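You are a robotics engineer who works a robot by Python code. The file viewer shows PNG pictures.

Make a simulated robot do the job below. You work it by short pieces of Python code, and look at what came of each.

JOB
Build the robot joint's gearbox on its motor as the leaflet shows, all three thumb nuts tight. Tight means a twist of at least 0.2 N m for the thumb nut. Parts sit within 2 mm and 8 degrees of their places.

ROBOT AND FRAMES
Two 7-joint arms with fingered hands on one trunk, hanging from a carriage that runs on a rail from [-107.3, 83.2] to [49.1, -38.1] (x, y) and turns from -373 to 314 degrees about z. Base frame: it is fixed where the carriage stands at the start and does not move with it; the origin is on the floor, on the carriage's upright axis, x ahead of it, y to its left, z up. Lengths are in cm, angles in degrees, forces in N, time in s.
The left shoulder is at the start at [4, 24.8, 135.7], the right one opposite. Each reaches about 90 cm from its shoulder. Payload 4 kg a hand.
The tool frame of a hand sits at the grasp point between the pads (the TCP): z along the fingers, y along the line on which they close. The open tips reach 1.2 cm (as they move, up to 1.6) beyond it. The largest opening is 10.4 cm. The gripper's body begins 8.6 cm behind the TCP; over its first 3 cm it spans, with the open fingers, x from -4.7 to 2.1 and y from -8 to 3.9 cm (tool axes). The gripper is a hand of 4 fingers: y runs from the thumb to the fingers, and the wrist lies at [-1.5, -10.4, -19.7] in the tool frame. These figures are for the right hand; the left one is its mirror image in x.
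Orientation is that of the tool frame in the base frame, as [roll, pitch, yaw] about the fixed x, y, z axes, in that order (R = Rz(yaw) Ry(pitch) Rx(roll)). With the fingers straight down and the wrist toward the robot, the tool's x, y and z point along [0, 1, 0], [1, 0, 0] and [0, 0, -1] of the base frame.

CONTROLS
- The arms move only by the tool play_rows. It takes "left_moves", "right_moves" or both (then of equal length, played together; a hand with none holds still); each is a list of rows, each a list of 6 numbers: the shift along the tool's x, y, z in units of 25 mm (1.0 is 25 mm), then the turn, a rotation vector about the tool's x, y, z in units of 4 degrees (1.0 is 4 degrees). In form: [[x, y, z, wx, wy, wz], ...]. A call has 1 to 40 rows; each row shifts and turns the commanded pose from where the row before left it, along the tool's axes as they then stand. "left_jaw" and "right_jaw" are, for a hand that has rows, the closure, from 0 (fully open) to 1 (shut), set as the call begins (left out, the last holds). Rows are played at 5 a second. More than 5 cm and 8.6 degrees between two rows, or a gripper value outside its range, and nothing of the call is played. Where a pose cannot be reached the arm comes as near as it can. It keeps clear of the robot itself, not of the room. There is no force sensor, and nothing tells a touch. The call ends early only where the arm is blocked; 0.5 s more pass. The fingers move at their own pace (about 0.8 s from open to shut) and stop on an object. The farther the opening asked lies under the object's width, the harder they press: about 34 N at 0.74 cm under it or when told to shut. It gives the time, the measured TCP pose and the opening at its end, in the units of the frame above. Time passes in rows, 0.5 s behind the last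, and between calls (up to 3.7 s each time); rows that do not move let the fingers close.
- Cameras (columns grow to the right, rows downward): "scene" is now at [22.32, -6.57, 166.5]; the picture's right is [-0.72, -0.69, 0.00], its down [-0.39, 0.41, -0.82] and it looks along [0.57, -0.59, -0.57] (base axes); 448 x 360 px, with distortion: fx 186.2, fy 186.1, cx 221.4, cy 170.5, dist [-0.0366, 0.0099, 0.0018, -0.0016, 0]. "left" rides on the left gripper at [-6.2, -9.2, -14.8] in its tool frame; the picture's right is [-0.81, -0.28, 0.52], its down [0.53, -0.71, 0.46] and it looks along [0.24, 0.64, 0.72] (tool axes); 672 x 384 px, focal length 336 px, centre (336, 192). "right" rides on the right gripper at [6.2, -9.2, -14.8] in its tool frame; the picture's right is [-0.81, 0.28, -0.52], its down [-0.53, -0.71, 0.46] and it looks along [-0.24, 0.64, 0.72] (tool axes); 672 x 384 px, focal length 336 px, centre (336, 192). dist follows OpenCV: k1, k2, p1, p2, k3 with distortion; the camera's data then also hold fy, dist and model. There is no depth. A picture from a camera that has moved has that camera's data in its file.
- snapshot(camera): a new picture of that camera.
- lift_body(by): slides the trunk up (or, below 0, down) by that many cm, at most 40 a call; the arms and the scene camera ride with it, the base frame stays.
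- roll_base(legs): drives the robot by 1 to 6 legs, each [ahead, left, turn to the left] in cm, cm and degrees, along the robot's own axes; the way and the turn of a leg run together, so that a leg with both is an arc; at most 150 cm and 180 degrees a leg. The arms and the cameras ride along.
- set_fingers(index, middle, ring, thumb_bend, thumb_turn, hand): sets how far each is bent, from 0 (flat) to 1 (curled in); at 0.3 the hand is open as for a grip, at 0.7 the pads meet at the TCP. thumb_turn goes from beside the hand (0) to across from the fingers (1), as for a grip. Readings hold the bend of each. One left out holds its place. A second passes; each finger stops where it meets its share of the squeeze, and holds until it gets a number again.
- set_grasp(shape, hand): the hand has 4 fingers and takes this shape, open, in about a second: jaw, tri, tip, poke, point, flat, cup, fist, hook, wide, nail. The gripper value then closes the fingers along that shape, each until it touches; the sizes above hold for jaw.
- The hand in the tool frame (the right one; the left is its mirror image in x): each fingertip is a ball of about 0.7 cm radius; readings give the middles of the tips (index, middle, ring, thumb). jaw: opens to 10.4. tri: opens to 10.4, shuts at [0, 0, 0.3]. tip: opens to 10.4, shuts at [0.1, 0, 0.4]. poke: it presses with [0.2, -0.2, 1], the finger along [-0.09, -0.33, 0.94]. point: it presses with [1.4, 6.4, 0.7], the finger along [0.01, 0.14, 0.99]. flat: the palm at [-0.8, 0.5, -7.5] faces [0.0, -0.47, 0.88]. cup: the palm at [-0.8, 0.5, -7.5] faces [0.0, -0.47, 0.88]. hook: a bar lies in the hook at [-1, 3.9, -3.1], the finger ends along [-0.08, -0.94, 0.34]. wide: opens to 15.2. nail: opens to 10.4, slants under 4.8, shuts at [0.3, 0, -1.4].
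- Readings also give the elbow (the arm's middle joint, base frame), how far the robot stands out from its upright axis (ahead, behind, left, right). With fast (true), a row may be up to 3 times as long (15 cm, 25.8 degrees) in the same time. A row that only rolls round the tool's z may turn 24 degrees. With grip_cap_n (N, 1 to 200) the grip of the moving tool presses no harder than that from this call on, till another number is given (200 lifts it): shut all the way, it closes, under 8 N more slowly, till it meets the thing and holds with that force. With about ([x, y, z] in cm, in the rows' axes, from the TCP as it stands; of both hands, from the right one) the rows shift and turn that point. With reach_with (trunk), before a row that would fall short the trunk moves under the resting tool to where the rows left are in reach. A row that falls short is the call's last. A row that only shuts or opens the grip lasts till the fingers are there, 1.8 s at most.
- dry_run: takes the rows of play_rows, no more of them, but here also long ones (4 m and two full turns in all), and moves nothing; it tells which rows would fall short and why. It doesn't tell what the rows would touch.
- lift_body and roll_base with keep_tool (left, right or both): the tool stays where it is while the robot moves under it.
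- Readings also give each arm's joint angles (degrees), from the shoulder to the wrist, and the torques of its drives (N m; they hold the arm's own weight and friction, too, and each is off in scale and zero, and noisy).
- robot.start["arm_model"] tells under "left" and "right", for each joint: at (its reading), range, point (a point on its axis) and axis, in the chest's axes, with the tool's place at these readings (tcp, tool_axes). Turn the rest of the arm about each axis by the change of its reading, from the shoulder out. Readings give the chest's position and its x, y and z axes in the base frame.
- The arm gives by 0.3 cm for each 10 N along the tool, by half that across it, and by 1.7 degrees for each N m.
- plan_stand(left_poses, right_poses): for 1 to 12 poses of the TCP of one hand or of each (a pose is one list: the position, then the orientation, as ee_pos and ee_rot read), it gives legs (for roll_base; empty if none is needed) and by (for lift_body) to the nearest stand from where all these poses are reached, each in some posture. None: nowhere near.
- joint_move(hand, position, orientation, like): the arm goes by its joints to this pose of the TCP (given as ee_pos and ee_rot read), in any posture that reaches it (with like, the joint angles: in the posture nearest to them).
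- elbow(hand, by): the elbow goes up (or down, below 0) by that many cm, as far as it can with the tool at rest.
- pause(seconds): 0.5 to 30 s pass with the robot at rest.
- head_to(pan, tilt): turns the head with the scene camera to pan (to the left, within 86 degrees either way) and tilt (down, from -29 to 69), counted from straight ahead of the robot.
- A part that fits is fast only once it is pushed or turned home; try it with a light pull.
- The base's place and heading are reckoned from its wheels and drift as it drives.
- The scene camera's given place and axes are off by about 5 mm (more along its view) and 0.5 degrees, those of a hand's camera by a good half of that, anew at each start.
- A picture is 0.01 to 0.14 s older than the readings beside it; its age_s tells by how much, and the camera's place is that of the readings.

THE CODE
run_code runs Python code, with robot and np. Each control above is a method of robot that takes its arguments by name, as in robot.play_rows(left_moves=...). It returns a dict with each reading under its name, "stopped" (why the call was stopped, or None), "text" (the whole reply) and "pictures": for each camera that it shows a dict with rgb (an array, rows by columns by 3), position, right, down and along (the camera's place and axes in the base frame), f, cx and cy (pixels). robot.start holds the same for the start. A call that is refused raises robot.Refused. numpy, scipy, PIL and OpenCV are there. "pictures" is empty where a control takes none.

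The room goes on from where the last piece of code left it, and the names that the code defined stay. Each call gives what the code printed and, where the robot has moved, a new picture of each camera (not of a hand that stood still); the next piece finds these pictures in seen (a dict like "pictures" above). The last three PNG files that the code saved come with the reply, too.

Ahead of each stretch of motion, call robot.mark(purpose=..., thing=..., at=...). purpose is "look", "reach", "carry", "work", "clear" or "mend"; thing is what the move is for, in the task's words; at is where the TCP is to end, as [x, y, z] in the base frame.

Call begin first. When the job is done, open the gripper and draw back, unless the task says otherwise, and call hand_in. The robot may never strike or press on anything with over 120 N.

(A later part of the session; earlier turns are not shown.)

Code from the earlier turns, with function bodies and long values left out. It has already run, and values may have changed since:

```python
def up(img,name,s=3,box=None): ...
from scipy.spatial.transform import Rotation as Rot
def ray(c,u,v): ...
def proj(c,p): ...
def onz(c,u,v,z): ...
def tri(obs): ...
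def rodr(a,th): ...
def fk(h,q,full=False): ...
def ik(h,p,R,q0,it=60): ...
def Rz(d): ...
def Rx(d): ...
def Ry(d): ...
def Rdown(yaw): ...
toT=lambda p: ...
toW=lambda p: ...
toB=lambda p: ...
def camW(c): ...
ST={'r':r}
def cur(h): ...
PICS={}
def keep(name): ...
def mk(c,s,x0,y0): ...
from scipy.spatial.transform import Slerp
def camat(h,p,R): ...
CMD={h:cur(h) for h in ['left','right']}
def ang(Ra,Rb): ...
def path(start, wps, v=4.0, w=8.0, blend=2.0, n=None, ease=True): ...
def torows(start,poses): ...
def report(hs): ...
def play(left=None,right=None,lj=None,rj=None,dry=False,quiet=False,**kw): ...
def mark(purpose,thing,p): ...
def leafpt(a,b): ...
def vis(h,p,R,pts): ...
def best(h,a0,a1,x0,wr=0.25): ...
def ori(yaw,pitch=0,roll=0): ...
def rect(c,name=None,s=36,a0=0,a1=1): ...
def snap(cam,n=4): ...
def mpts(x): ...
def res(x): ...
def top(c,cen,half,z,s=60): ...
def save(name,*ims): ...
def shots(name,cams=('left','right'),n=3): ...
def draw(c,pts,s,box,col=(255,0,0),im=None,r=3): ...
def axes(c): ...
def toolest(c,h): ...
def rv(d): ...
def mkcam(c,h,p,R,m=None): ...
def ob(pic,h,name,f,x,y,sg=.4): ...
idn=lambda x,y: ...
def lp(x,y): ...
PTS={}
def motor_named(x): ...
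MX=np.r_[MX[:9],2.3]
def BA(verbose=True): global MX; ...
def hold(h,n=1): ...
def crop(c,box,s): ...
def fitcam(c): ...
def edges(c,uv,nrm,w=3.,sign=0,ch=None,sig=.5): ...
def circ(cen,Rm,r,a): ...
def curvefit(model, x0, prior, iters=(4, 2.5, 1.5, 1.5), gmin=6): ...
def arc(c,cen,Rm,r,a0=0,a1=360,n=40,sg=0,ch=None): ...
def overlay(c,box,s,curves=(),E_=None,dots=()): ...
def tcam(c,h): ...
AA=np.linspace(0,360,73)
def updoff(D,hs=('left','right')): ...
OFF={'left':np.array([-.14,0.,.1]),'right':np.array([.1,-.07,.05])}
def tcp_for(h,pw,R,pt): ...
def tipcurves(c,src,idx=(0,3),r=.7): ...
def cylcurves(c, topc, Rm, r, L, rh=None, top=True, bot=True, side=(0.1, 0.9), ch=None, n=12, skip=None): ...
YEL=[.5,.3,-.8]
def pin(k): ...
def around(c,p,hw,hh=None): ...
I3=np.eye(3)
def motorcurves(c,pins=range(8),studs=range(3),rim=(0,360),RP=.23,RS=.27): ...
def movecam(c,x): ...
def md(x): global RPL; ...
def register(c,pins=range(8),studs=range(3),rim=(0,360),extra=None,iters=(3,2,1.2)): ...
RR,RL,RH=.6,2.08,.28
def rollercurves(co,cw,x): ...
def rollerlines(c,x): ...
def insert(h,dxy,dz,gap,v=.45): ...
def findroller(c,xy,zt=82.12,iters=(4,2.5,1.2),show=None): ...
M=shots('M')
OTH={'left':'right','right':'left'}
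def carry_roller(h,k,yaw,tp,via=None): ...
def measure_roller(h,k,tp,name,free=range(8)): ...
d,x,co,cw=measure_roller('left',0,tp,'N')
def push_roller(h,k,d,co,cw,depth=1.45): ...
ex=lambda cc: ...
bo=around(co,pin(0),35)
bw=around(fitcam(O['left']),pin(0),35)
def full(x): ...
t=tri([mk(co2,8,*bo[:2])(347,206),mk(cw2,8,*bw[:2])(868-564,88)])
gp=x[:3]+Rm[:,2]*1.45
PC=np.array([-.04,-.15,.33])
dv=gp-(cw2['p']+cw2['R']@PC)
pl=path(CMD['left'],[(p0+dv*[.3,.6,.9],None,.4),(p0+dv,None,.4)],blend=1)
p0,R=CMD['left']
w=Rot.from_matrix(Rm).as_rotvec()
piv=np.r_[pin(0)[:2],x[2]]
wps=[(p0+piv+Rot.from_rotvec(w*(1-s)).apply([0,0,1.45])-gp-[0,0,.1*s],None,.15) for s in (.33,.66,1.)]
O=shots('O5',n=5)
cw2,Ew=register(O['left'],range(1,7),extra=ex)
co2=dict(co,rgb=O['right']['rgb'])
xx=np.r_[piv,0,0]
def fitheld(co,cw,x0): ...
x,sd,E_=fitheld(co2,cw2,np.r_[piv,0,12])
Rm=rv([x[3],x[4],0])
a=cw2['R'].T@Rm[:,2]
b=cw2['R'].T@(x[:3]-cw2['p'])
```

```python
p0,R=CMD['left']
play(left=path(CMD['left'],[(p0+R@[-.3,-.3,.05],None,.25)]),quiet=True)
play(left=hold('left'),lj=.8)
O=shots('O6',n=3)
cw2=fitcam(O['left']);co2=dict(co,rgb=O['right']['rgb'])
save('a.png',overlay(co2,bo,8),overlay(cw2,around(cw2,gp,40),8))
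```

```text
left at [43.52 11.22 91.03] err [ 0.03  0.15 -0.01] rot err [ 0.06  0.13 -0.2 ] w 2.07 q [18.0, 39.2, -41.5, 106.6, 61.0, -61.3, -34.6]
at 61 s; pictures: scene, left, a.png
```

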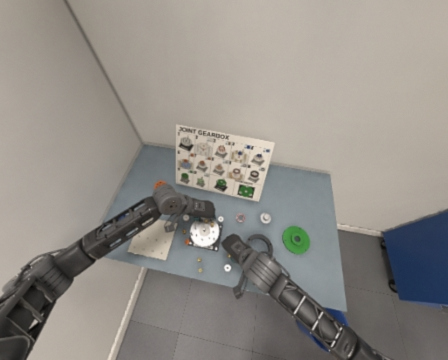

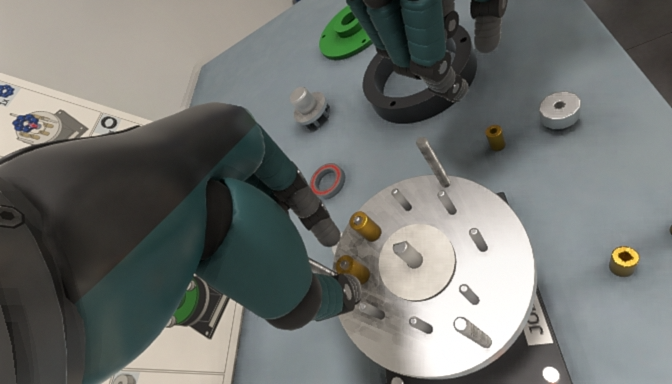

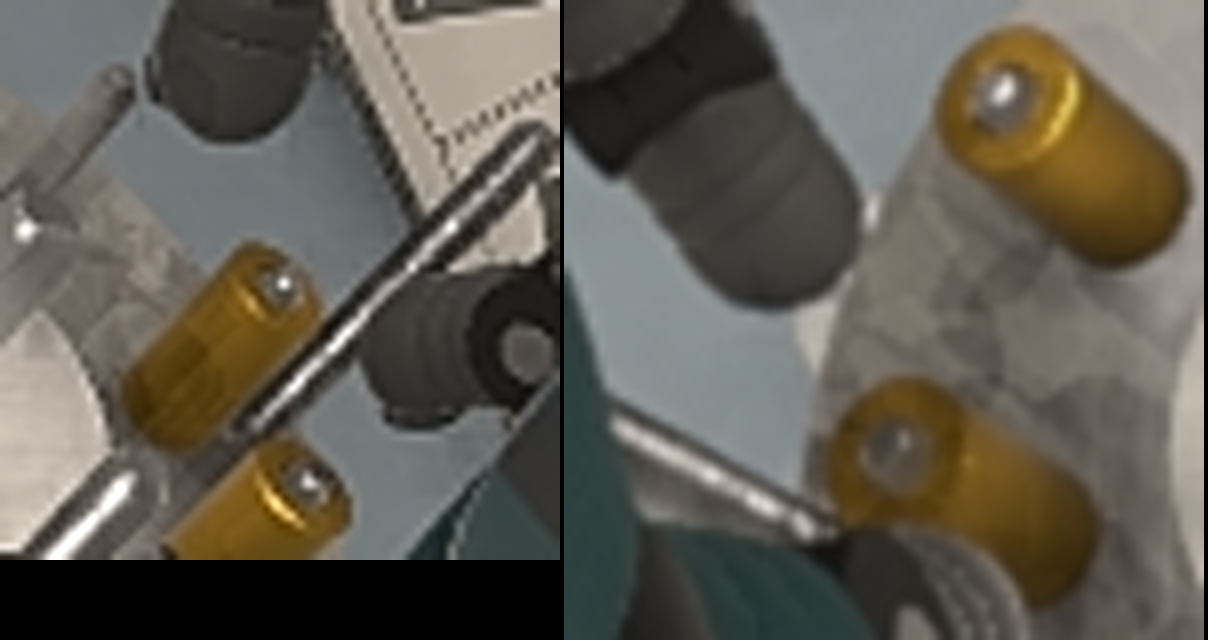

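```python
DONE=[7,0]
p0,R=CMD['left'];mark('clear','roller',[39.3,21,90.5])
pl=path(CMD['left'],[(p0+[0,0,3.5],None,2),([41.5,17.5,95],ori(-55)),([39.5,21.2,93.5],ori(-40)),([39.5,21.3,90.5],ori(-38))],v=3)
play(left=pl)
mark('reach','roller',PTS['rE'])
ST['r']=robot.set_grasp(shape='tri',hand='right')
c=fitcam(M['right']);re_=findroller(c,PTS['rE']);print(re_)
Rg=ori(50);g=tcp_for('right',re_,Rg,[0,-.1,-.2])
play(right=path(CMD['right'],[(g+[0,0,2.8],Rg)],v=2),rj=.74);print(ST['r']['right_fingertips'],ST['r']['right_bend'])
Q=shots('Q')
c=fitcam(Q['right']);cl=fitcam(Q['left'])
save('a.png',overlay(c,around(c,c['p'],60),6,tipcurves(c,Q['right'],(0,1,3))),overlay(cl,around(cl,c['p']+[0,0,2],60),6,tipcurves(cl,Q['right'],(0,1,3))))
```

```text
left at [39.37 21.33 90.6 ] err [-0.13  0.03  0.1 ] rot err [ 0.08 -0.06 -0.  ] w 2.12 q [-7.6, 52.1, -24.9, 122.0, 39.5, -49.7, 2.2]
[33.76 -0.33 82.12]
right at [33.79 -0.19 84.78] err [0.02 0.02 0.1 ] rot err [-0.08  0.06 -0.1 ] w 2.89 q [8.5, 30.9, -58.0, 113.0, 15.4, -54.1, 13.0]
[[1.01, 1.81, 0.34], [-0.92, 2.04, 0.36], [-2.48, -0.73, -5.59], [0.04, -2.22, 0.27]] [0.61, 0.6, 0.96, 0.58, 1.0]
at 66 s; pictures: scene, right, left, a.png
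```

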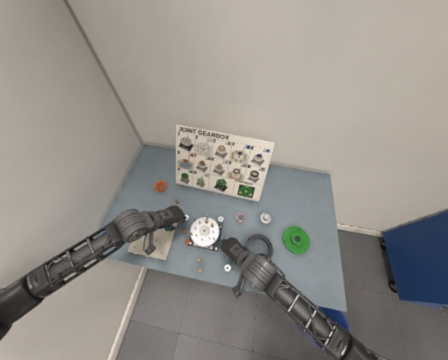

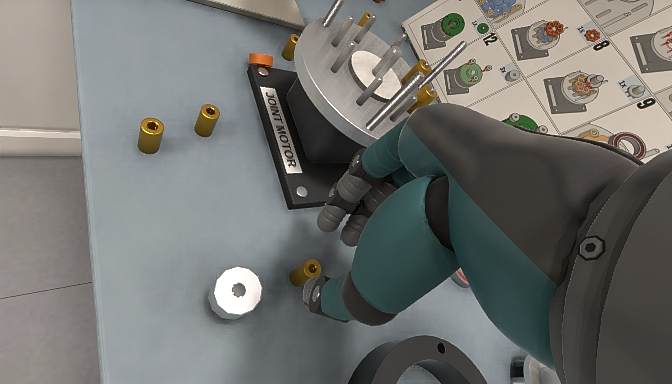

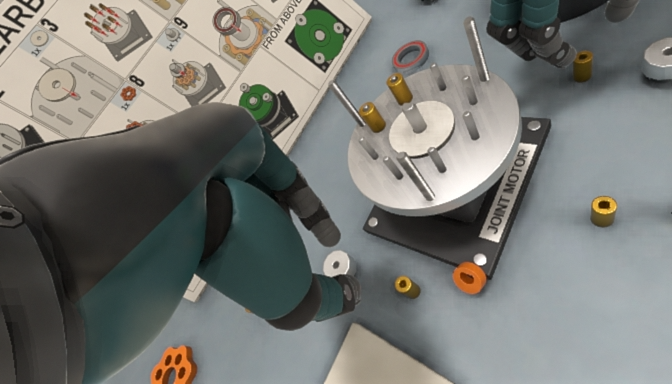

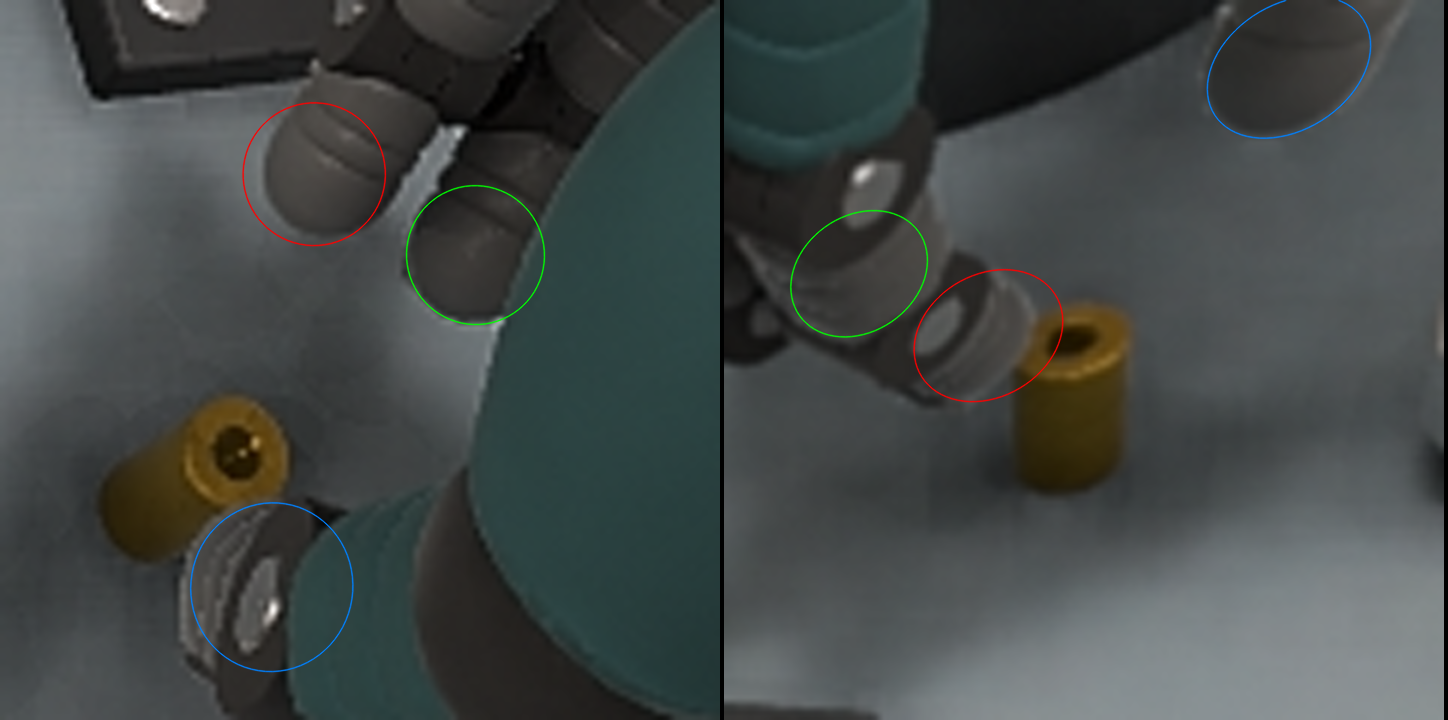

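```python
def descend_on(h,c,xy,GPt,zt=82.12):
    t=findroller(c,xy,zt);dv=t-(c['p']+c['R']@GPt);print('roller',t,'move',dv)
    p0,R=CMD[h];play(**{h:path(CMD[h],[(p0+[dv[0],dv[1],dv[2]*.5],None),(p0+dv,None)],v=1.3,blend=1)},quiet=True)
    return t
GP3=np.array([0.,.05,-.2])
descend_on('right',c,re_,GP3)
D_=shots('tmp',('right',));c=fitcam(D_['right']);ims=[];t=findroller(c,re_,show=ims);tp=c['R'].T@(t-c['p']);print('in tool',tp)
assert abs(tp[0])<.2
def carry_roller(h,k,yaw,tp,via=None,cap=6):
    play(**{h:hold(h),h[0]+'j':1},grip_cap_n=cap,quiet=True);print('w',ST['r'][h+'_gripper_width'],ST['r'][h+'_fingertips'])
    Rg=ori(yaw);g=tcp_for(h,pin(k)+[0,0,.55],Rg,[0,TY[h],tp[2]+RL]);p0,R=CMD[h]
    mark('carry','roller',g-[0,0,1.1])
    d=g-p0;d[2]=0;u=d/np.linalg.norm(d);sl=Slerp([0,1],Rot.from_matrix([R,Rg]))
    wps=[(p0+[0,0,2.2],R,1.2)]+(via or [([p0[0],p0[1],91],sl(.25).as_matrix()),(np.r_[(p0+u*min(3,.3*np.linalg.norm(d)))[:2],95],sl(.5).as_matrix())])+[([g[0],g[1],95.3],Rg),(g,Rg,1.5)]
    play(**{h:path(CMD[h],wps,v=3.5)});print(ST['r'][h+'_fingertips'])
TY={'left':0.,'right':0.05}
carry_roller('right',6,50,tp)
def measure_roller(h,k,tp,name):
    D=shots(name,n=5);o=OTH[h]
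    ex=lambda cc:sum([cylcurves(cc,pin(j)-[0,0,MX[4]-RL],I3,RR,RL,n=6) for j in DONE],[])
    fr_=[j for j in range(8) if j not in DONE]
    co,Eo=register(D[o],fr_,extra=ex);cw,Ew=register(D[h],fr_,extra=ex)
    x0=cw['p']+cw['R']@[0,TY[h],tp[2]+RL]
    x,sd,E_=curvefit(lambda x:rollercurves(co,cw,x),[*x0,0,0],[.3,.3,.2,6,6],(4,3,2,1.2),gmin=3);d=x[:3]-pin(k)
    print('tilt',x[3:],'sd',sd,'vs pin',d,'tool',cw['R'].T@(x[:3]-cw['p']))
    save('a.png',overlay(co,around(co,pin(k)+[0,0,.7],40),8,rollerlines(co,x)+[circ(pin(k),I3,.25,AA)],E_[:3]+Eo),overlay(cw,around(cw,pin(k)+[0,0,.7],40),8,rollerlines(cw,x),E_[3:]+Ew))
    return d,x,co,cw
d,x,co,cw=measure_roller('right',6,tp,'R')
```

```text
roller [33.76 -0.32 82.12] move [ 0.03 -0.1  -2.85]
in tool [-0.08  0.03 -0.17]
w 0.19 [[0.88, 0.78, 0.34], [-0.81, 0.81, 0.4], [-2.55, -0.69, -5.74], [0.09, -0.97, 0.31]]
right at [39.88  7.31 92.18] err [-0.06 -0.15  0.05] rot err [-0.14 -0.01 -0.1 ] w 0.02 q [21.0, 17.0, -58.1, 107.3, 19.4, -66.9, 13.0]
[[0.94, 0.76, 0.38], [-0.81, 0.67, 0.39], [-2.58, -0.44, -6.42], [-0.04, -0.99, 0.28]]
reg left [ 0.05  0.   -0.04  0.    0.04 -0.05] inl 244 / 312 off [-0.05  0.05  0.01]
reg right [ 0.06  0.05 -0.   -0.02 -0.02 -0.12] inl 198 / 312 off [ 0.04 -0.09  0.04]
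tilt [-3.86 -1.06] sd [0.02 0.04 0.03 1.63 0.94] vs pin [ 0.05 -0.12  0.55] tool [-0.1   0.04  1.91]
at 72 s; pictures: scene, right, a.png
```

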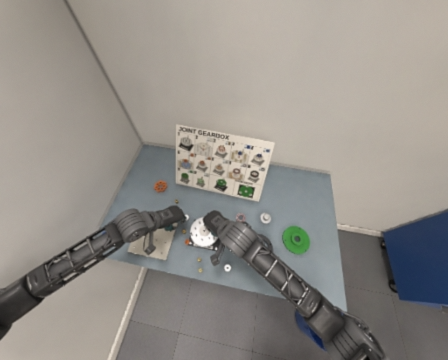

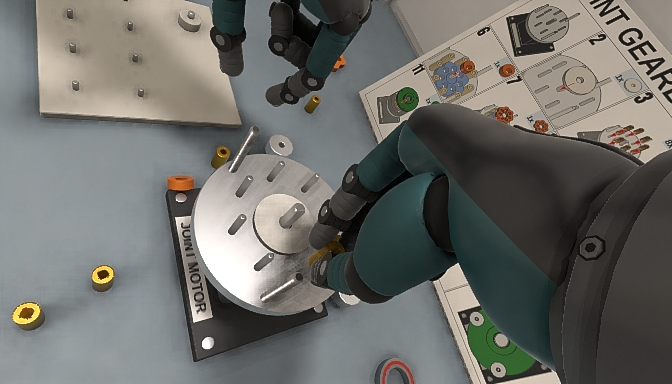

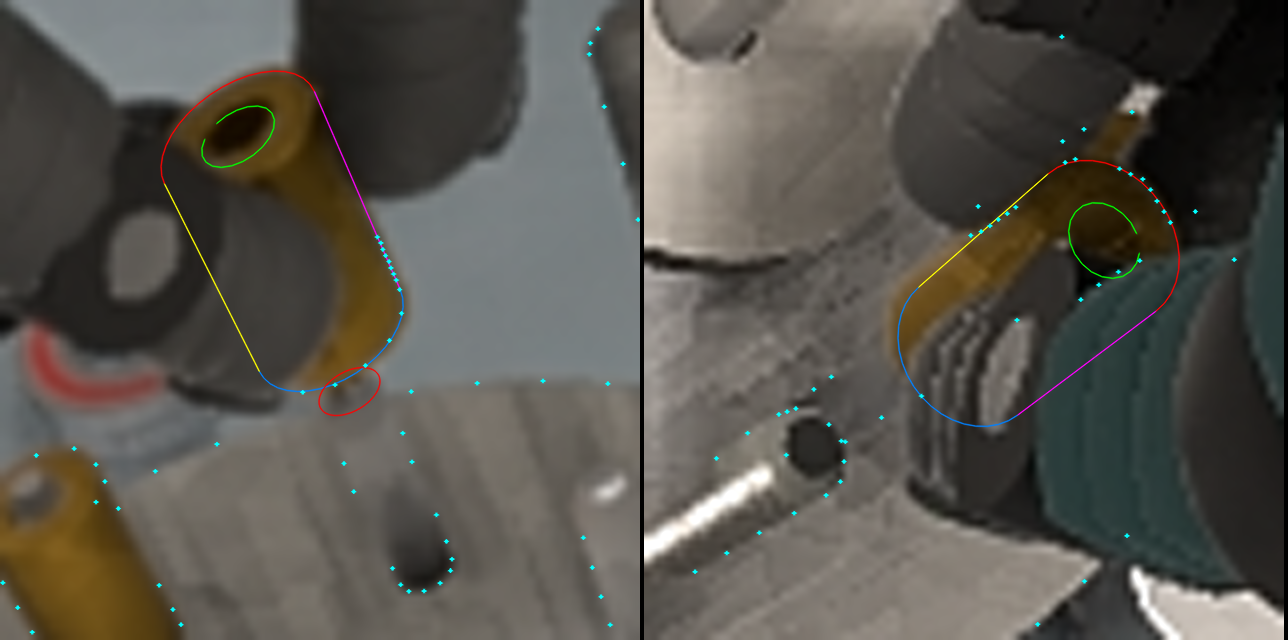

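```python
def capsules(src,c,idx=(0,1)):
    T=src['tips'];out=[];W_=lambda v:c['p']+c['R']@np.array(v)
    for j in idx:
        out+=[(W_(T[j]),W_(T[j]+[0,1.3,-.6]),.66),(W_(T[j]+[0,1.3,-.6]),W_(T[j]+[0,3.2,-2.4]),.75)]
    out+=[(W_(T[3]),W_(T[3]+[0,-.1,-2.4]),.8),(W_(T[3]+[0,-.1,-2.4]),W_(T[3]+[0,-1.8,-5.5]),1.05)]
    return out
def visible(c,P_,caps):
    ok=np.ones(len(P_),bool);o=c['position'];Dn=P_-o;L_=np.linalg.norm(Dn,axis=1);Dn=Dn/L_[:,None]
    for a,b,r in caps:
        for s in np.linspace(0,1,9):
            q=a+s*(b-a)-o;t=Dn@q;dd=np.sqrt(np.maximum(q@q-t*t,0));ok&=~((dd<r)&(t<L_+.15))
    return ok
def rollerall(c,x):
    Rm=rv([x[3],x[4],0]);cv=cylcurves(c,x[:3]+Rm[:,2]*RL,Rm,RR,RL,RH,side=(.08,.92),n=16)
    return [(np.vstack([k[1] for k in cv[:1]+cv[2:]]),np.vstack([k[2] for k in cv[:1]+cv[2:]]),YEL),(cv[1][1],cv[1][2],[.5,.5,0])]
def fitheld(co,cw,src,x0,idx=(0,1),prior=[.3,.3,.2,6,6]):
    caps=capsules(src,cw,idx);x=np.array(x0,float)
    for its in [(3.5,2.5),(2,1.2)]:
        masks=[[visible(c,k[0],caps) for k in rollerall(c,x)] for c in (co,cw)]
        md=lambda y:[(c,k[0][m],k[1][m],0,k[2]) for c,ms in zip((co,cw),masks) for k,m in zip(rollerall(c,y),ms) if m.any()]
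        x,sd,E_=curvefit(md,x,prior,its,gmin=2.5)
    no=sum(m.any() for m in masks[0])
    return x,sd,E_[:no],E_[no:]
def measure_roller(h,k,tp,name,new=True,idx=(0,1)):
    D=shots(name,n=5) if new else PICS[name];o=OTH[h]
    ex=lambda cc:sum([cylcurves(cc,pin(j)-[0,0,MX[4]-RL],I3,RR,RL,n=6) for j in DONE],[])
    fr_=[j for j in range(8) if j not in DONE]
    co,Eo=register(D[o],fr_,extra=ex);cw,Ew=register(D[h],fr_,extra=ex)
    x0=cw['p']+cw['R']@[0,TY[h],tp[2]+RL]
    x,sd,E1,E2=fitheld(co,cw,D[h],[*x0,0,0],idx);d=x[:3]-pin(k)
    print('tilt',x[3:],'sd',sd,'vs pin',d,'tool',cw['R'].T@(x[:3]-cw['p']))
    save('a.png',overlay(co,around(co,pin(k)+[0,0,.9],36),8,rollerlines(co,x)+[circ(pin(k),I3,.25,AA)],E1),overlay(cw,around(cw,pin(k)+[0,0,1.2],36),8,rollerlines(cw,x),E2))
    return d,x,co,cw
d,x,co,cw=measure_roller('right',6,tp,'R',False)
```

```text
reg left [ 0.05  0.   -0.04  0.    0.04 -0.05] inl 244 / 312 off [-0.05  0.05  0.01]
reg right [ 0.06  0.05 -0.   -0.02 -0.02 -0.12] inl 198 / 312 off [ 0.04 -0.09  0.04]
tilt [-1.28  0.85] sd [0.01 0.01 0.01 0.43 0.51] vs pin [-0.01 -0.04  0.59] tool [-0.    0.06  1.87]
at 72 s; pictures: a.png
```

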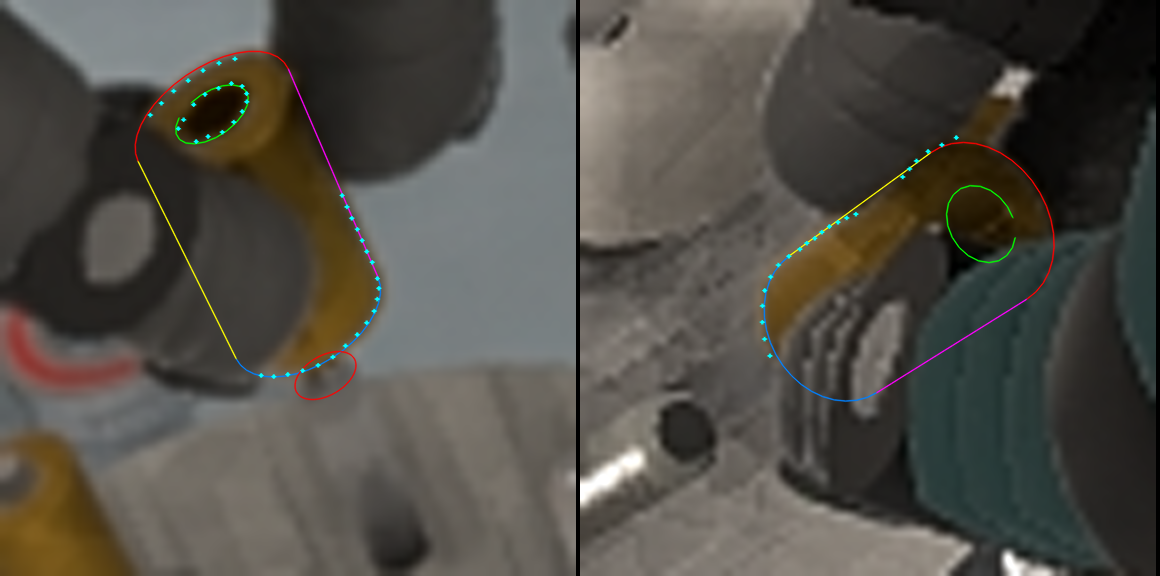

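```python
def push_roller(h,k,d,co,cw,depth=.8):
    p0,R=CMD[h];e=np.array([-d[0],-d[1],0.])
    wps=[(p0+e-[0,0,max(d[2]-.4,.02)],None,.15),(p0+e-[0,0,d[2]+depth],None,.3)]
    play(**{h:path(CMD[h],wps,blend=.6)})
    D=shots('tmp');o=OTH[h];c1=dict(co,rgb=D[o]['rgb']);c2=fitcam(D[h])
    x,sd,E1,E2=fitheld(c1,c2,D[h],np.r_[pin(k)-[0,0,depth],0,0]);print('now',x[:3]-pin(k),x[3:])
    save('a.png',overlay(c1,around(c1,pin(k),35),6,rollerlines(c1,x),E1),overlay(c2,around(c2,pin(k),35),6,rollerlines(c2,x),E2))
    return x[:3]-pin(k),x[3:]
push_roller('right',6,d,co,cw);
```

```text
right at [39.95  7.44 90.81] err [ 0.   -0.06  0.07] rot err [-0.08  0.06 -0.1 ] w 0.02 q [20.5, 16.9, -58.4, 105.4, 18.9, -64.9, 12.6]
now [ 0.08  0.01 -0.82] [-0.69 -0.55]
at 74 s; pictures: scene, right, a.png
```

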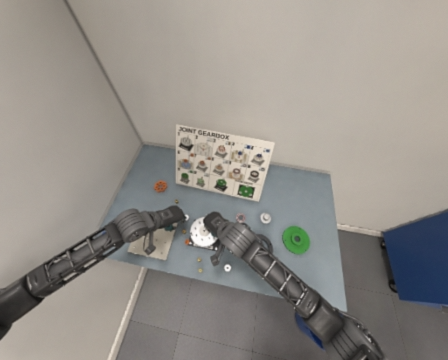

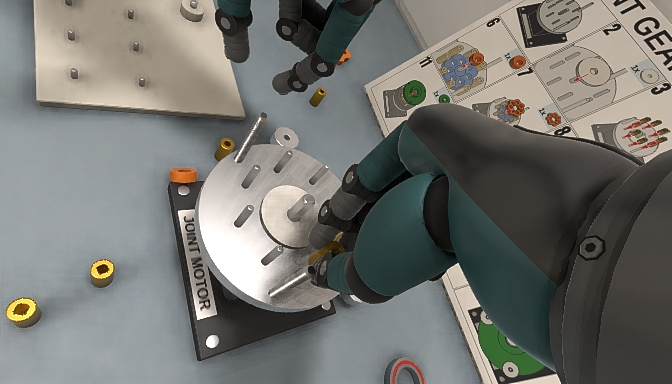

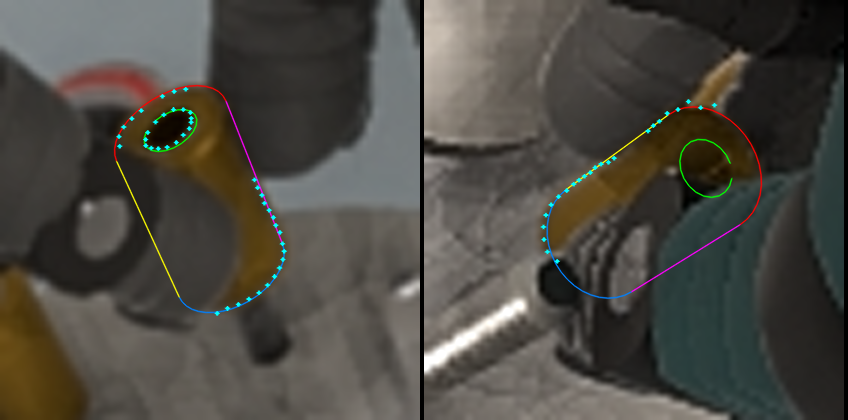

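```python
def release_and_go(h,k,wps,jaw=.76):
    mark('clear','roller',CMD[h][0]+[0,0,3.5])
    play(**{h:hold(h),h[0]+'j':jaw},quiet=True);DONE.append(k)
    p0,R=CMD[h];mark('reach','roller',wps[-1][0]-np.array([0,0,2.8]))
    play(**{h:path(CMD[h],[(p0+[0,0,3.6],None,2)]+wps,v=3.5)})
def over(h,name,yaw,zt=82.12):
    Rg=ori(yaw);g=tcp_for(h,PTS[name],Rg,GP3);return g,Rg
def pick_roller(h,name,k,yaw,via=None):
    c=fitcam(shots('tmp',(h,))[h]);t=descend_on(h,c,PTS[name],GP3)
    c=fitcam(shots('tmp',(h,))[h]);ims=[];t=findroller(c,t,show=ims);tp=c['R'].T@(t-c['p']);print('in tool',tp);save('b.png',*ims)
    assert abs(tp[0])<.2 and abs(tp[1])<.3
    carry_roller(h,k,yaw,tp,via);return tp
g,Rg=over('right','rF',85)
release_and_go('right',6,[([g[0]+1,g[1]-1,94.5],ori(78)),(g+[0,0,8],Rg),(g+[0,0,2.8],Rg)])
tp=pick_roller('right','rF',5,38,via=[([g[0],g[1],92],ori(80)),([g[0]+2,g[1]-.5,95.3],ori(65))])
d,x,co,cw=measure_roller('right',5,tp,'S')
```

```text
right at [29.77 11.17 84.75] err [-0.02  0.08  0.07] rot err [ 0.19 -0.12 -0.2 ] w 2.51 q [22.2, 17.9, -70.6, 100.0, 37.9, -55.0, -18.7]
roller [29.8  11.12 82.12] move [-0.05 -0.06 -2.81]
in tool [-0.04  0.11 -0.25]
w 0.44 [[0.92, 0.77, 0.36], [-0.81, 0.69, 0.37], [-2.5, -0.7, -6.11], [-0.03, -1.06, 0.23]]
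right at [37.42  8.46 91.96] err [ 0.06 -0.04 -0.09] rot err [ 0.26 -0.17  0.2 ] w 0.5 q [14.8, 13.4, -58.9, 110.4, 4.7, -71.9, 25.7]
[[0.92, 0.77, 0.36], [-0.84, 0.75, 0.35], [-2.55, -0.52, -6.46], [0.06, -0.92, 0.26]]
reg left [ 0.06  0.01 -0.04  0.01  0.03 -0.07] inl 237 / 318 off [-0.05  0.05  0.01]
reg right [ 0.04  0.1   0.05  0.08 -0.02 -0.12] inl 190 / 318 off [0.04 0.03 0.04]
tilt [1.36 2.33] sd [0.01 0.01 0.01 0.49 0.47] vs pin [-0.02  0.07  0.62] tool [-0.01  0.05  1.75]
at 84 s; pictures: scene, right, b.png, a.png
```

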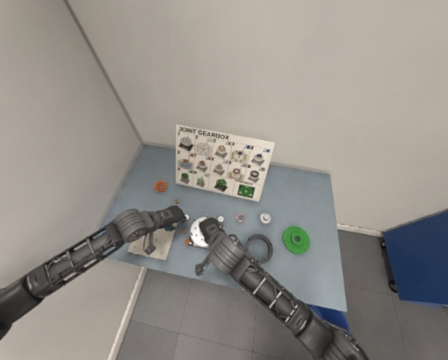

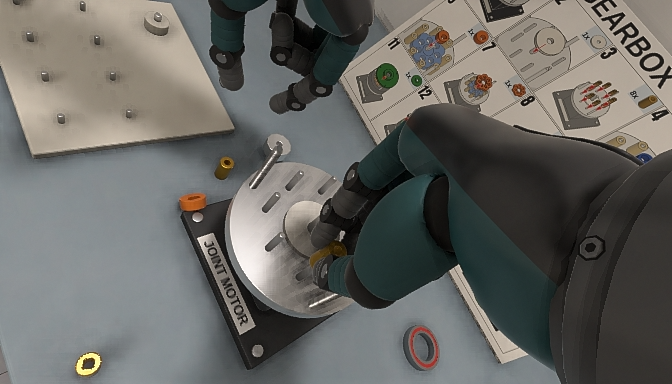

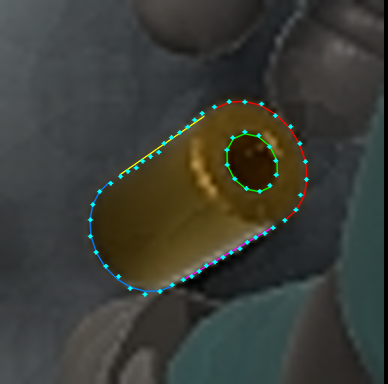

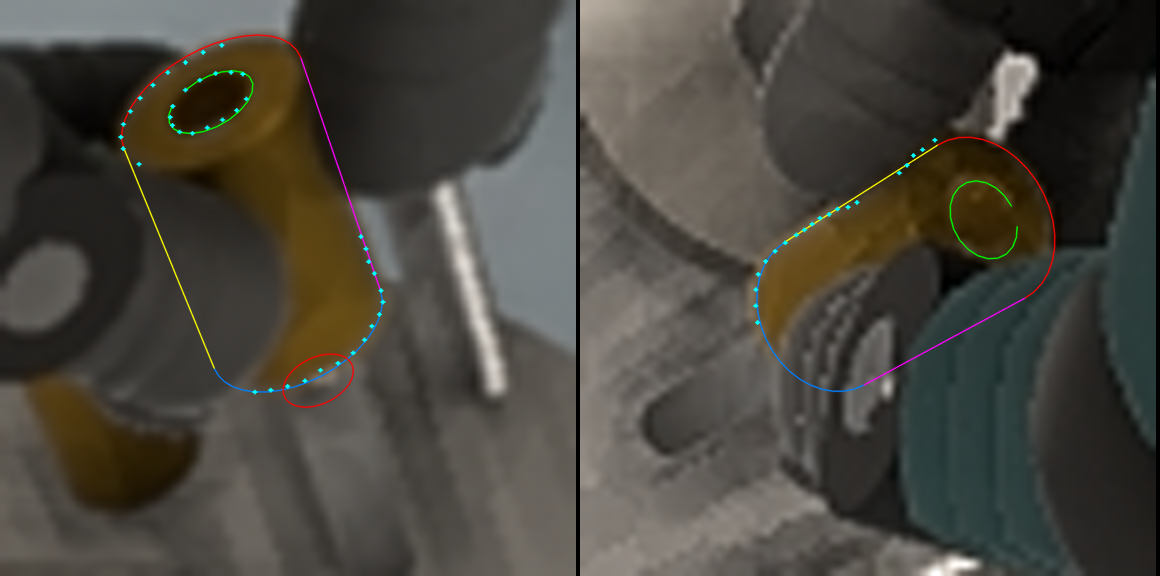

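```python
e,tl=push_roller('right',5,d,co,cw)
assert e[2]<-.55 and np.hypot(*e[:2])<.2 and np.hypot(*tl)<8
PTS['rG']=findroller(cw,PTS['rG']);print(PTS['rG'])
g,Rg=over('right','rG',50)
release_and_go('right',5,[([g[0]+3,g[1],93],ori(46)),(g+[0,0,7],Rg),(g+[0,0,2.8],Rg)])
tp=pick_roller('right','rG',4,32,via=[([g[0]+.5,g[1],90],ori(46)),([g[0]+5,g[1]+.7,95],ori(38))])
d,x,co,cw=measure_roller('right',4,tp,'T')
```

```text
right at [37.44  8.44 90.58] err [ 0.07  0.01 -0.04] rot err [ 0.26 -0.17  0.2 ] w 0.5 q [14.2, 13.7, -59.2, 108.6, 4.1, -69.5, 25.7]
now [ 0.03 -0.03 -0.91] [0.6  1.93]
[26.2   9.75 82.12]
right at [26.12  9.7  84.73] err [ 0.02 -0.04  0.05] rot err [ 0.08 -0.06 -0.  ] w 2.71 q [6.6, 18.8, -69.7, 110.6, -1.9, -60.6, 24.6]
roller [26.28  9.57 82.12] move [ 0.14 -0.12 -2.81]
in tool [ 0.11  0.04 -0.21]
w 0.48 [[0.89, 0.83, 0.37], [-0.88, 0.57, 0.38], [-2.51, -0.66, -5.79], [-0.04, -1.13, 0.17]]
right at [36.2  10.97 92.1 ] err [-0.08 -0.09  0.01] rot err [-0.   0.   0.1] w 0.3 q [12.6, 7.7, -60.3, 108.0, -3.8, -75.5, 31.7]
[[0.92, 0.7, 0.39], [-0.92, 0.49, 0.33], [-2.51, -0.43, -6.66], [-0.05, -1.14, 0.2]]
reg left [ 0.04  0.01 -0.04 -0.   -0.03 -0.01] inl 181 / 324 off [-0.06  0.04 -0.01]
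reg right [ 0.03  0.15  0.02  0.06 -0.07  0.01] inl 145 / 324 off [0.03 0.02 0.04]
tilt [-1.41  3.69] sd [0.01 0.01 0.01 0.37 0.41] vs pin [-0.17  0.01  0.52] tool [ 0.04 -0.09  1.9 ]
at 96 s; pictures: scene, right, b.png, a.png
```

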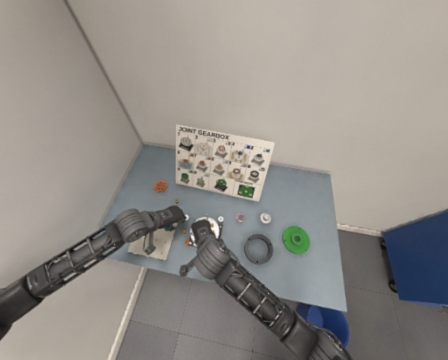

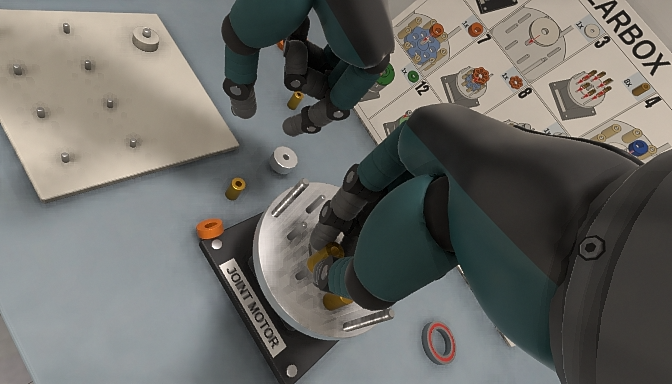

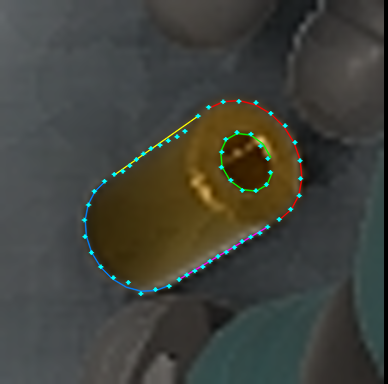

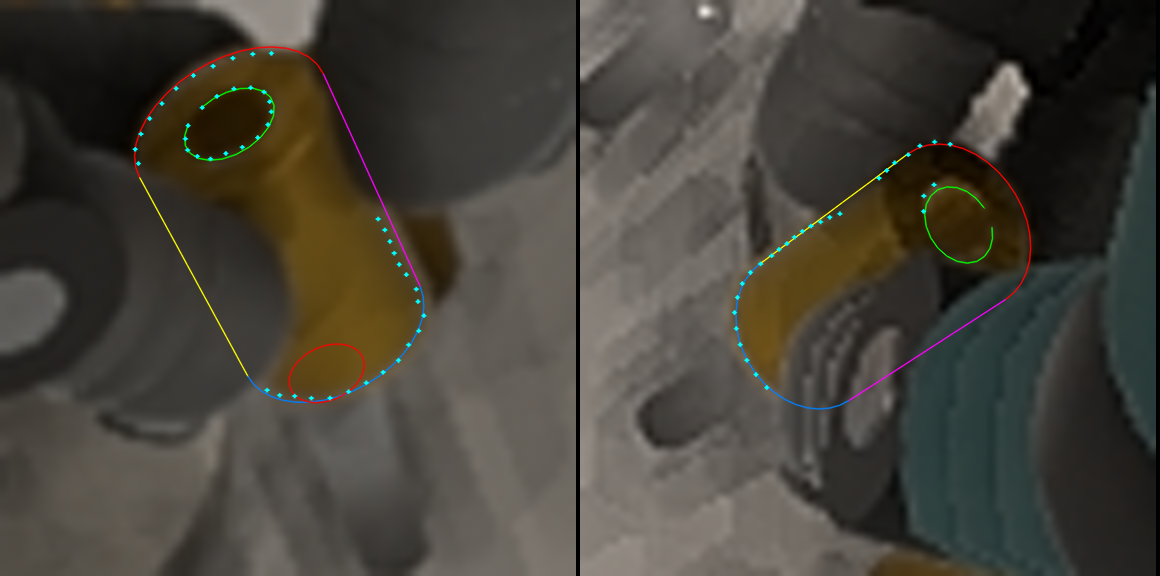

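```python
e,tl=push_roller('right',4,d*[.9,1,1],co,cw)
assert e[2]<-.55 and np.hypot(*e[:2])<.2 and np.hypot(*tl)<8
mark('clear','roller',[43.3,0.4,90])
play(right=hold('right'),rj=.76,quiet=True);DONE.append(4)
p0,R=CMD['right']
play(right=path(CMD['right'],[(p0+[0,0,3.6],None,2),([41.5,2.5,94.5],ori(55)),([43.3,.4,90],ori(60))],v=3.5))
mark('reach','roller',PTS['rC'])
ST['r']=robot.set_grasp(shape='tri',hand='left')
OFF['left']=np.array([-.1,.08,.05])
g,Rg=over('left','rC',8)
p0,R=CMD['left']
play(left=path(CMD['left'],[([g[0],g[1]+.3,90],ori(-3)),(g+[0,0,6],Rg),(g+[0,0,2.8],Rg)],v=2),lj=.76);print(ST['r']['left_fingertips'])
U=shots('U')
cr_=fitcam(U['right']);save('a.png',crop(cr_,(130,0,370,230),4))
```

```text
right at [36.56 10.9  90.79] err [ 0.13 -0.15  0.02] rot err [0.08 0.05 0.1 ] w 0.27 q [12.3, 7.9, -60.3, 106.2, -4.0, -73.3, 31.8]
now [ 0.13 -0.14 -0.97] [-2.83  5.07]
right at [43.35  0.39 90.12] err [ 0.05 -0.01  0.12] rot err [-0.22  0.01 -0.1 ] w 2.61 q [22.8, 26.0, -53.3, 104.0, 37.8, -59.6, -6.8]
left at [39.15 20.38 84.52] err [-0.1  -0.02 -0.17] rot err [0.06 0.31 0.  ] w 2.55 q [-17.4, 24.4, -21.9, 117.9, -9.4, -63.5, 42.8]
[[-0.85, 1.94, 0.4], [0.95, 1.99, 0.39], [2.51, -0.69, -5.52], [0.0, -2.02, 0.3]]
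at 104 s; pictures: scene, right, left, a.png
```

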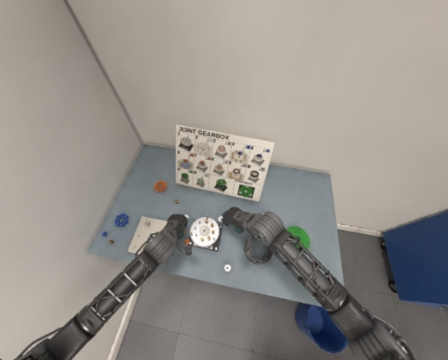

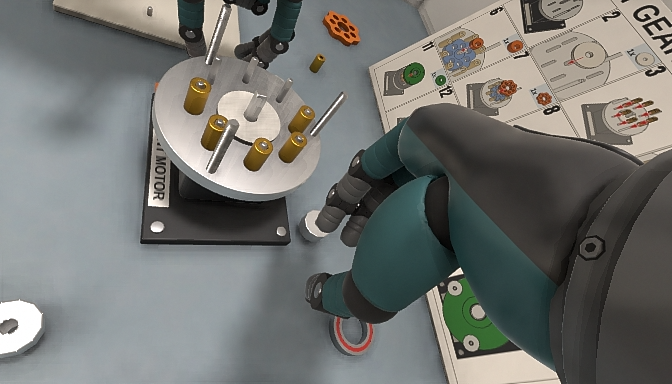

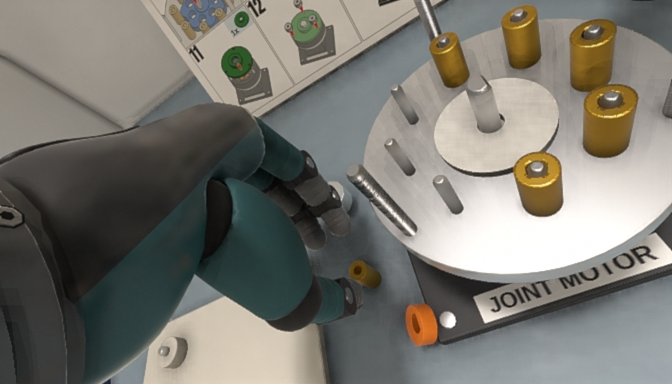

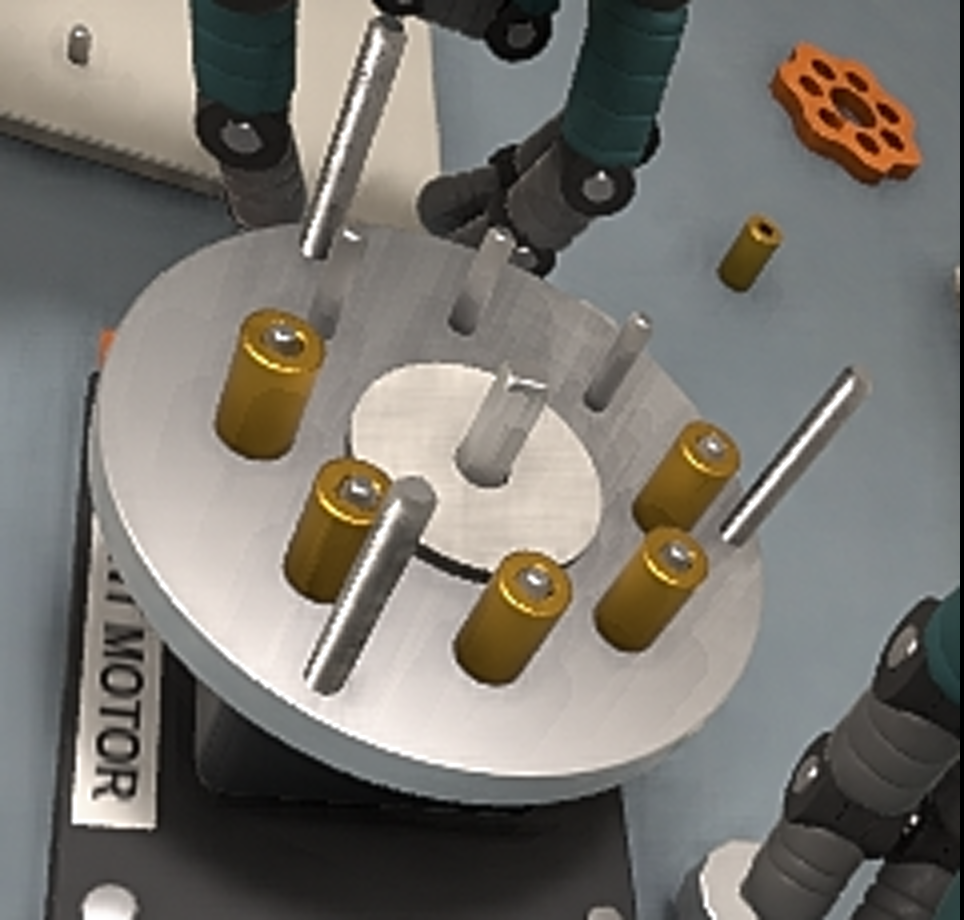

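```python
TY['left']=-.03
p0=CMD['left'][0]
tp=pick_roller('left','rC',3,-30,via=[([p0[0],p0[1]+.1,92],ori(4)),([p0[0]-.3,p0[1]-1.5,95.5],ori(-10))])
d,x,co,cw=measure_roller('left',3,tp,'V')
```

```text
roller [39.12 20.37 82.12] move [-0.1  -0.08 -2.69]
in tool [ 0.14  0.05 -0.11]
w 0.32 [[-0.88, 0.79, 0.41], [0.9, 1.0, 0.41], [2.47, -0.69, -5.68], [0.09, -0.93, 0.29]]
left at [37.54 13.55 92.06] err [-0.01  0.03 -0.12] rot err [ 0.  0. -0.] w 0.3 q [-8.7, 36.5, -28.6, 128.2, 18.2, -63.3, 14.0]
[[-0.88, 0.79, 0.41], [0.9, 1.0, 0.41], [2.44, -0.48, -6.69], [0.09, -0.93, 0.29]]
reg right [ 0.07  0.06 -0.02  0.01 -0.04 -0.11] inl 253 / 330 off [0.06 0.1  0.22]
reg left [-0.05 -0.02  0.04 -0.05 -0.03 -0.09] inl 178 / 330 off [-0.02  0.07 -0.04]
tilt [-0.83 -3.93] sd [0.01 0.01 0.01 0.47 0.65] vs pin [ 0.42 -0.02  0.46] tool [0.17 0.27 1.97]
at 110 s; pictures: scene, left, b.png, a.png
```

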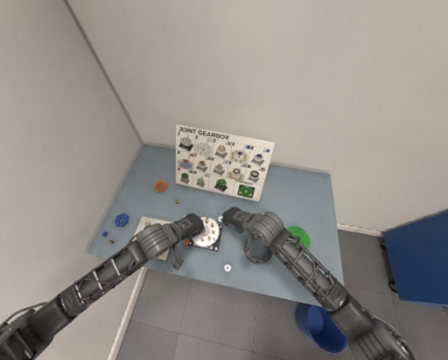

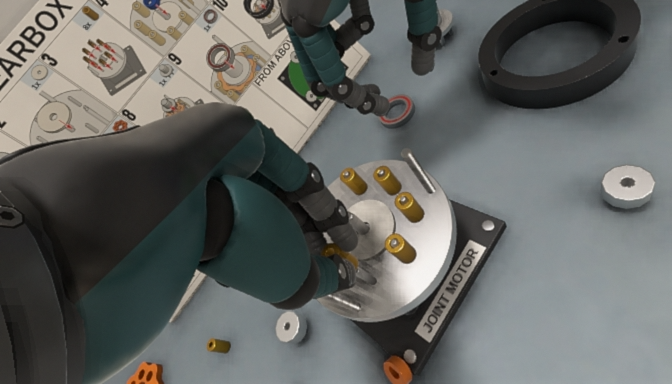

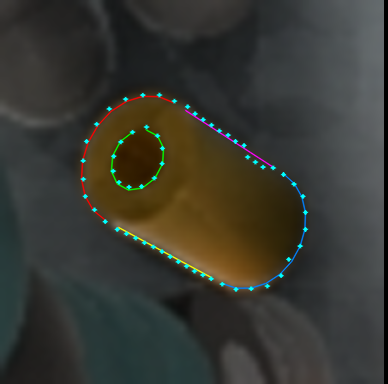

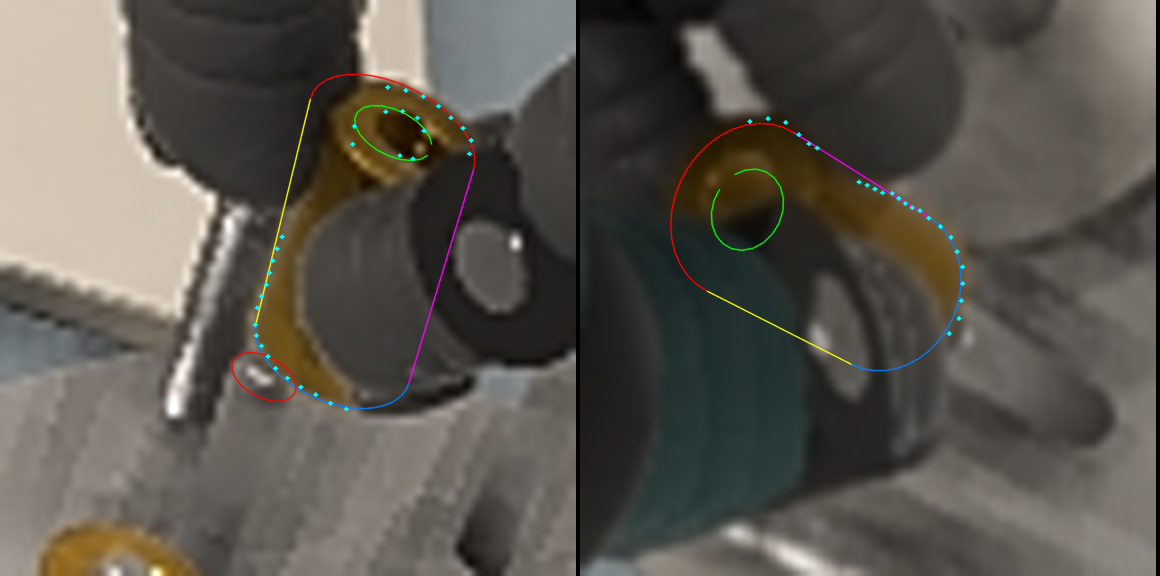

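```python
_fh=fitheld
def fitheld(co,cw,src,x0,idx=(0,1),prior=[.3,.3,.2,6,6]):
    x=_fh(co,cw,src,x0,idx,prior)[0]
    return _fh(co,cw,src,np.r_[x[:3],x[3:]*.5],idx,prior)
TY['left']=.15
d,x,co,cw=measure_roller('left',3,tp,'V',False)
p0,R=CMD['left']
play(left=path(CMD['left'],[(p0-[d[0],d[1],d[2]-.35],None,.3)]))
d,x,co,cw=measure_roller('left',3,tp,'V2')
```

```text
reg right [ 0.07  0.06 -0.02  0.01 -0.04 -0.11] inl 253 / 330 off [0.06 0.1  0.22]
reg left [-0.05 -0.02  0.04 -0.05 -0.03 -0.09] inl 178 / 330 off [-0.02  0.07 -0.04]
tilt [-1.1   0.68] sd [0.01 0.01 0.01 0.52 0.49] vs pin [ 0.4  -0.02  0.45] tool [0.15 0.25 1.98]
left at [37.06 13.66 92.08] err [-0.09  0.13  0.  ] rot err [-0.05 -0.09 -0.  ] w 0.3 q [-9.7, 36.8, -28.5, 128.9, 17.7, -63.1, 14.4]
reg right [ 0.07  0.07 -0.03  0.03 -0.08 -0.12] inl 252 / 330 off [0.05 0.1  0.2 ]
reg left [-0.02 -0.11  0.01 -0.11  0.06 -0.13] inl 174 / 330 off [-0.16  0.04  0.05]
tilt [-1.77  0.59] sd [0.01 0.01 0.01 0.51 0.56] vs pin [-0.13 -0.03  0.43] tool [0.15 0.25 1.99]
at 111 s; pictures: scene, left, a.png
```

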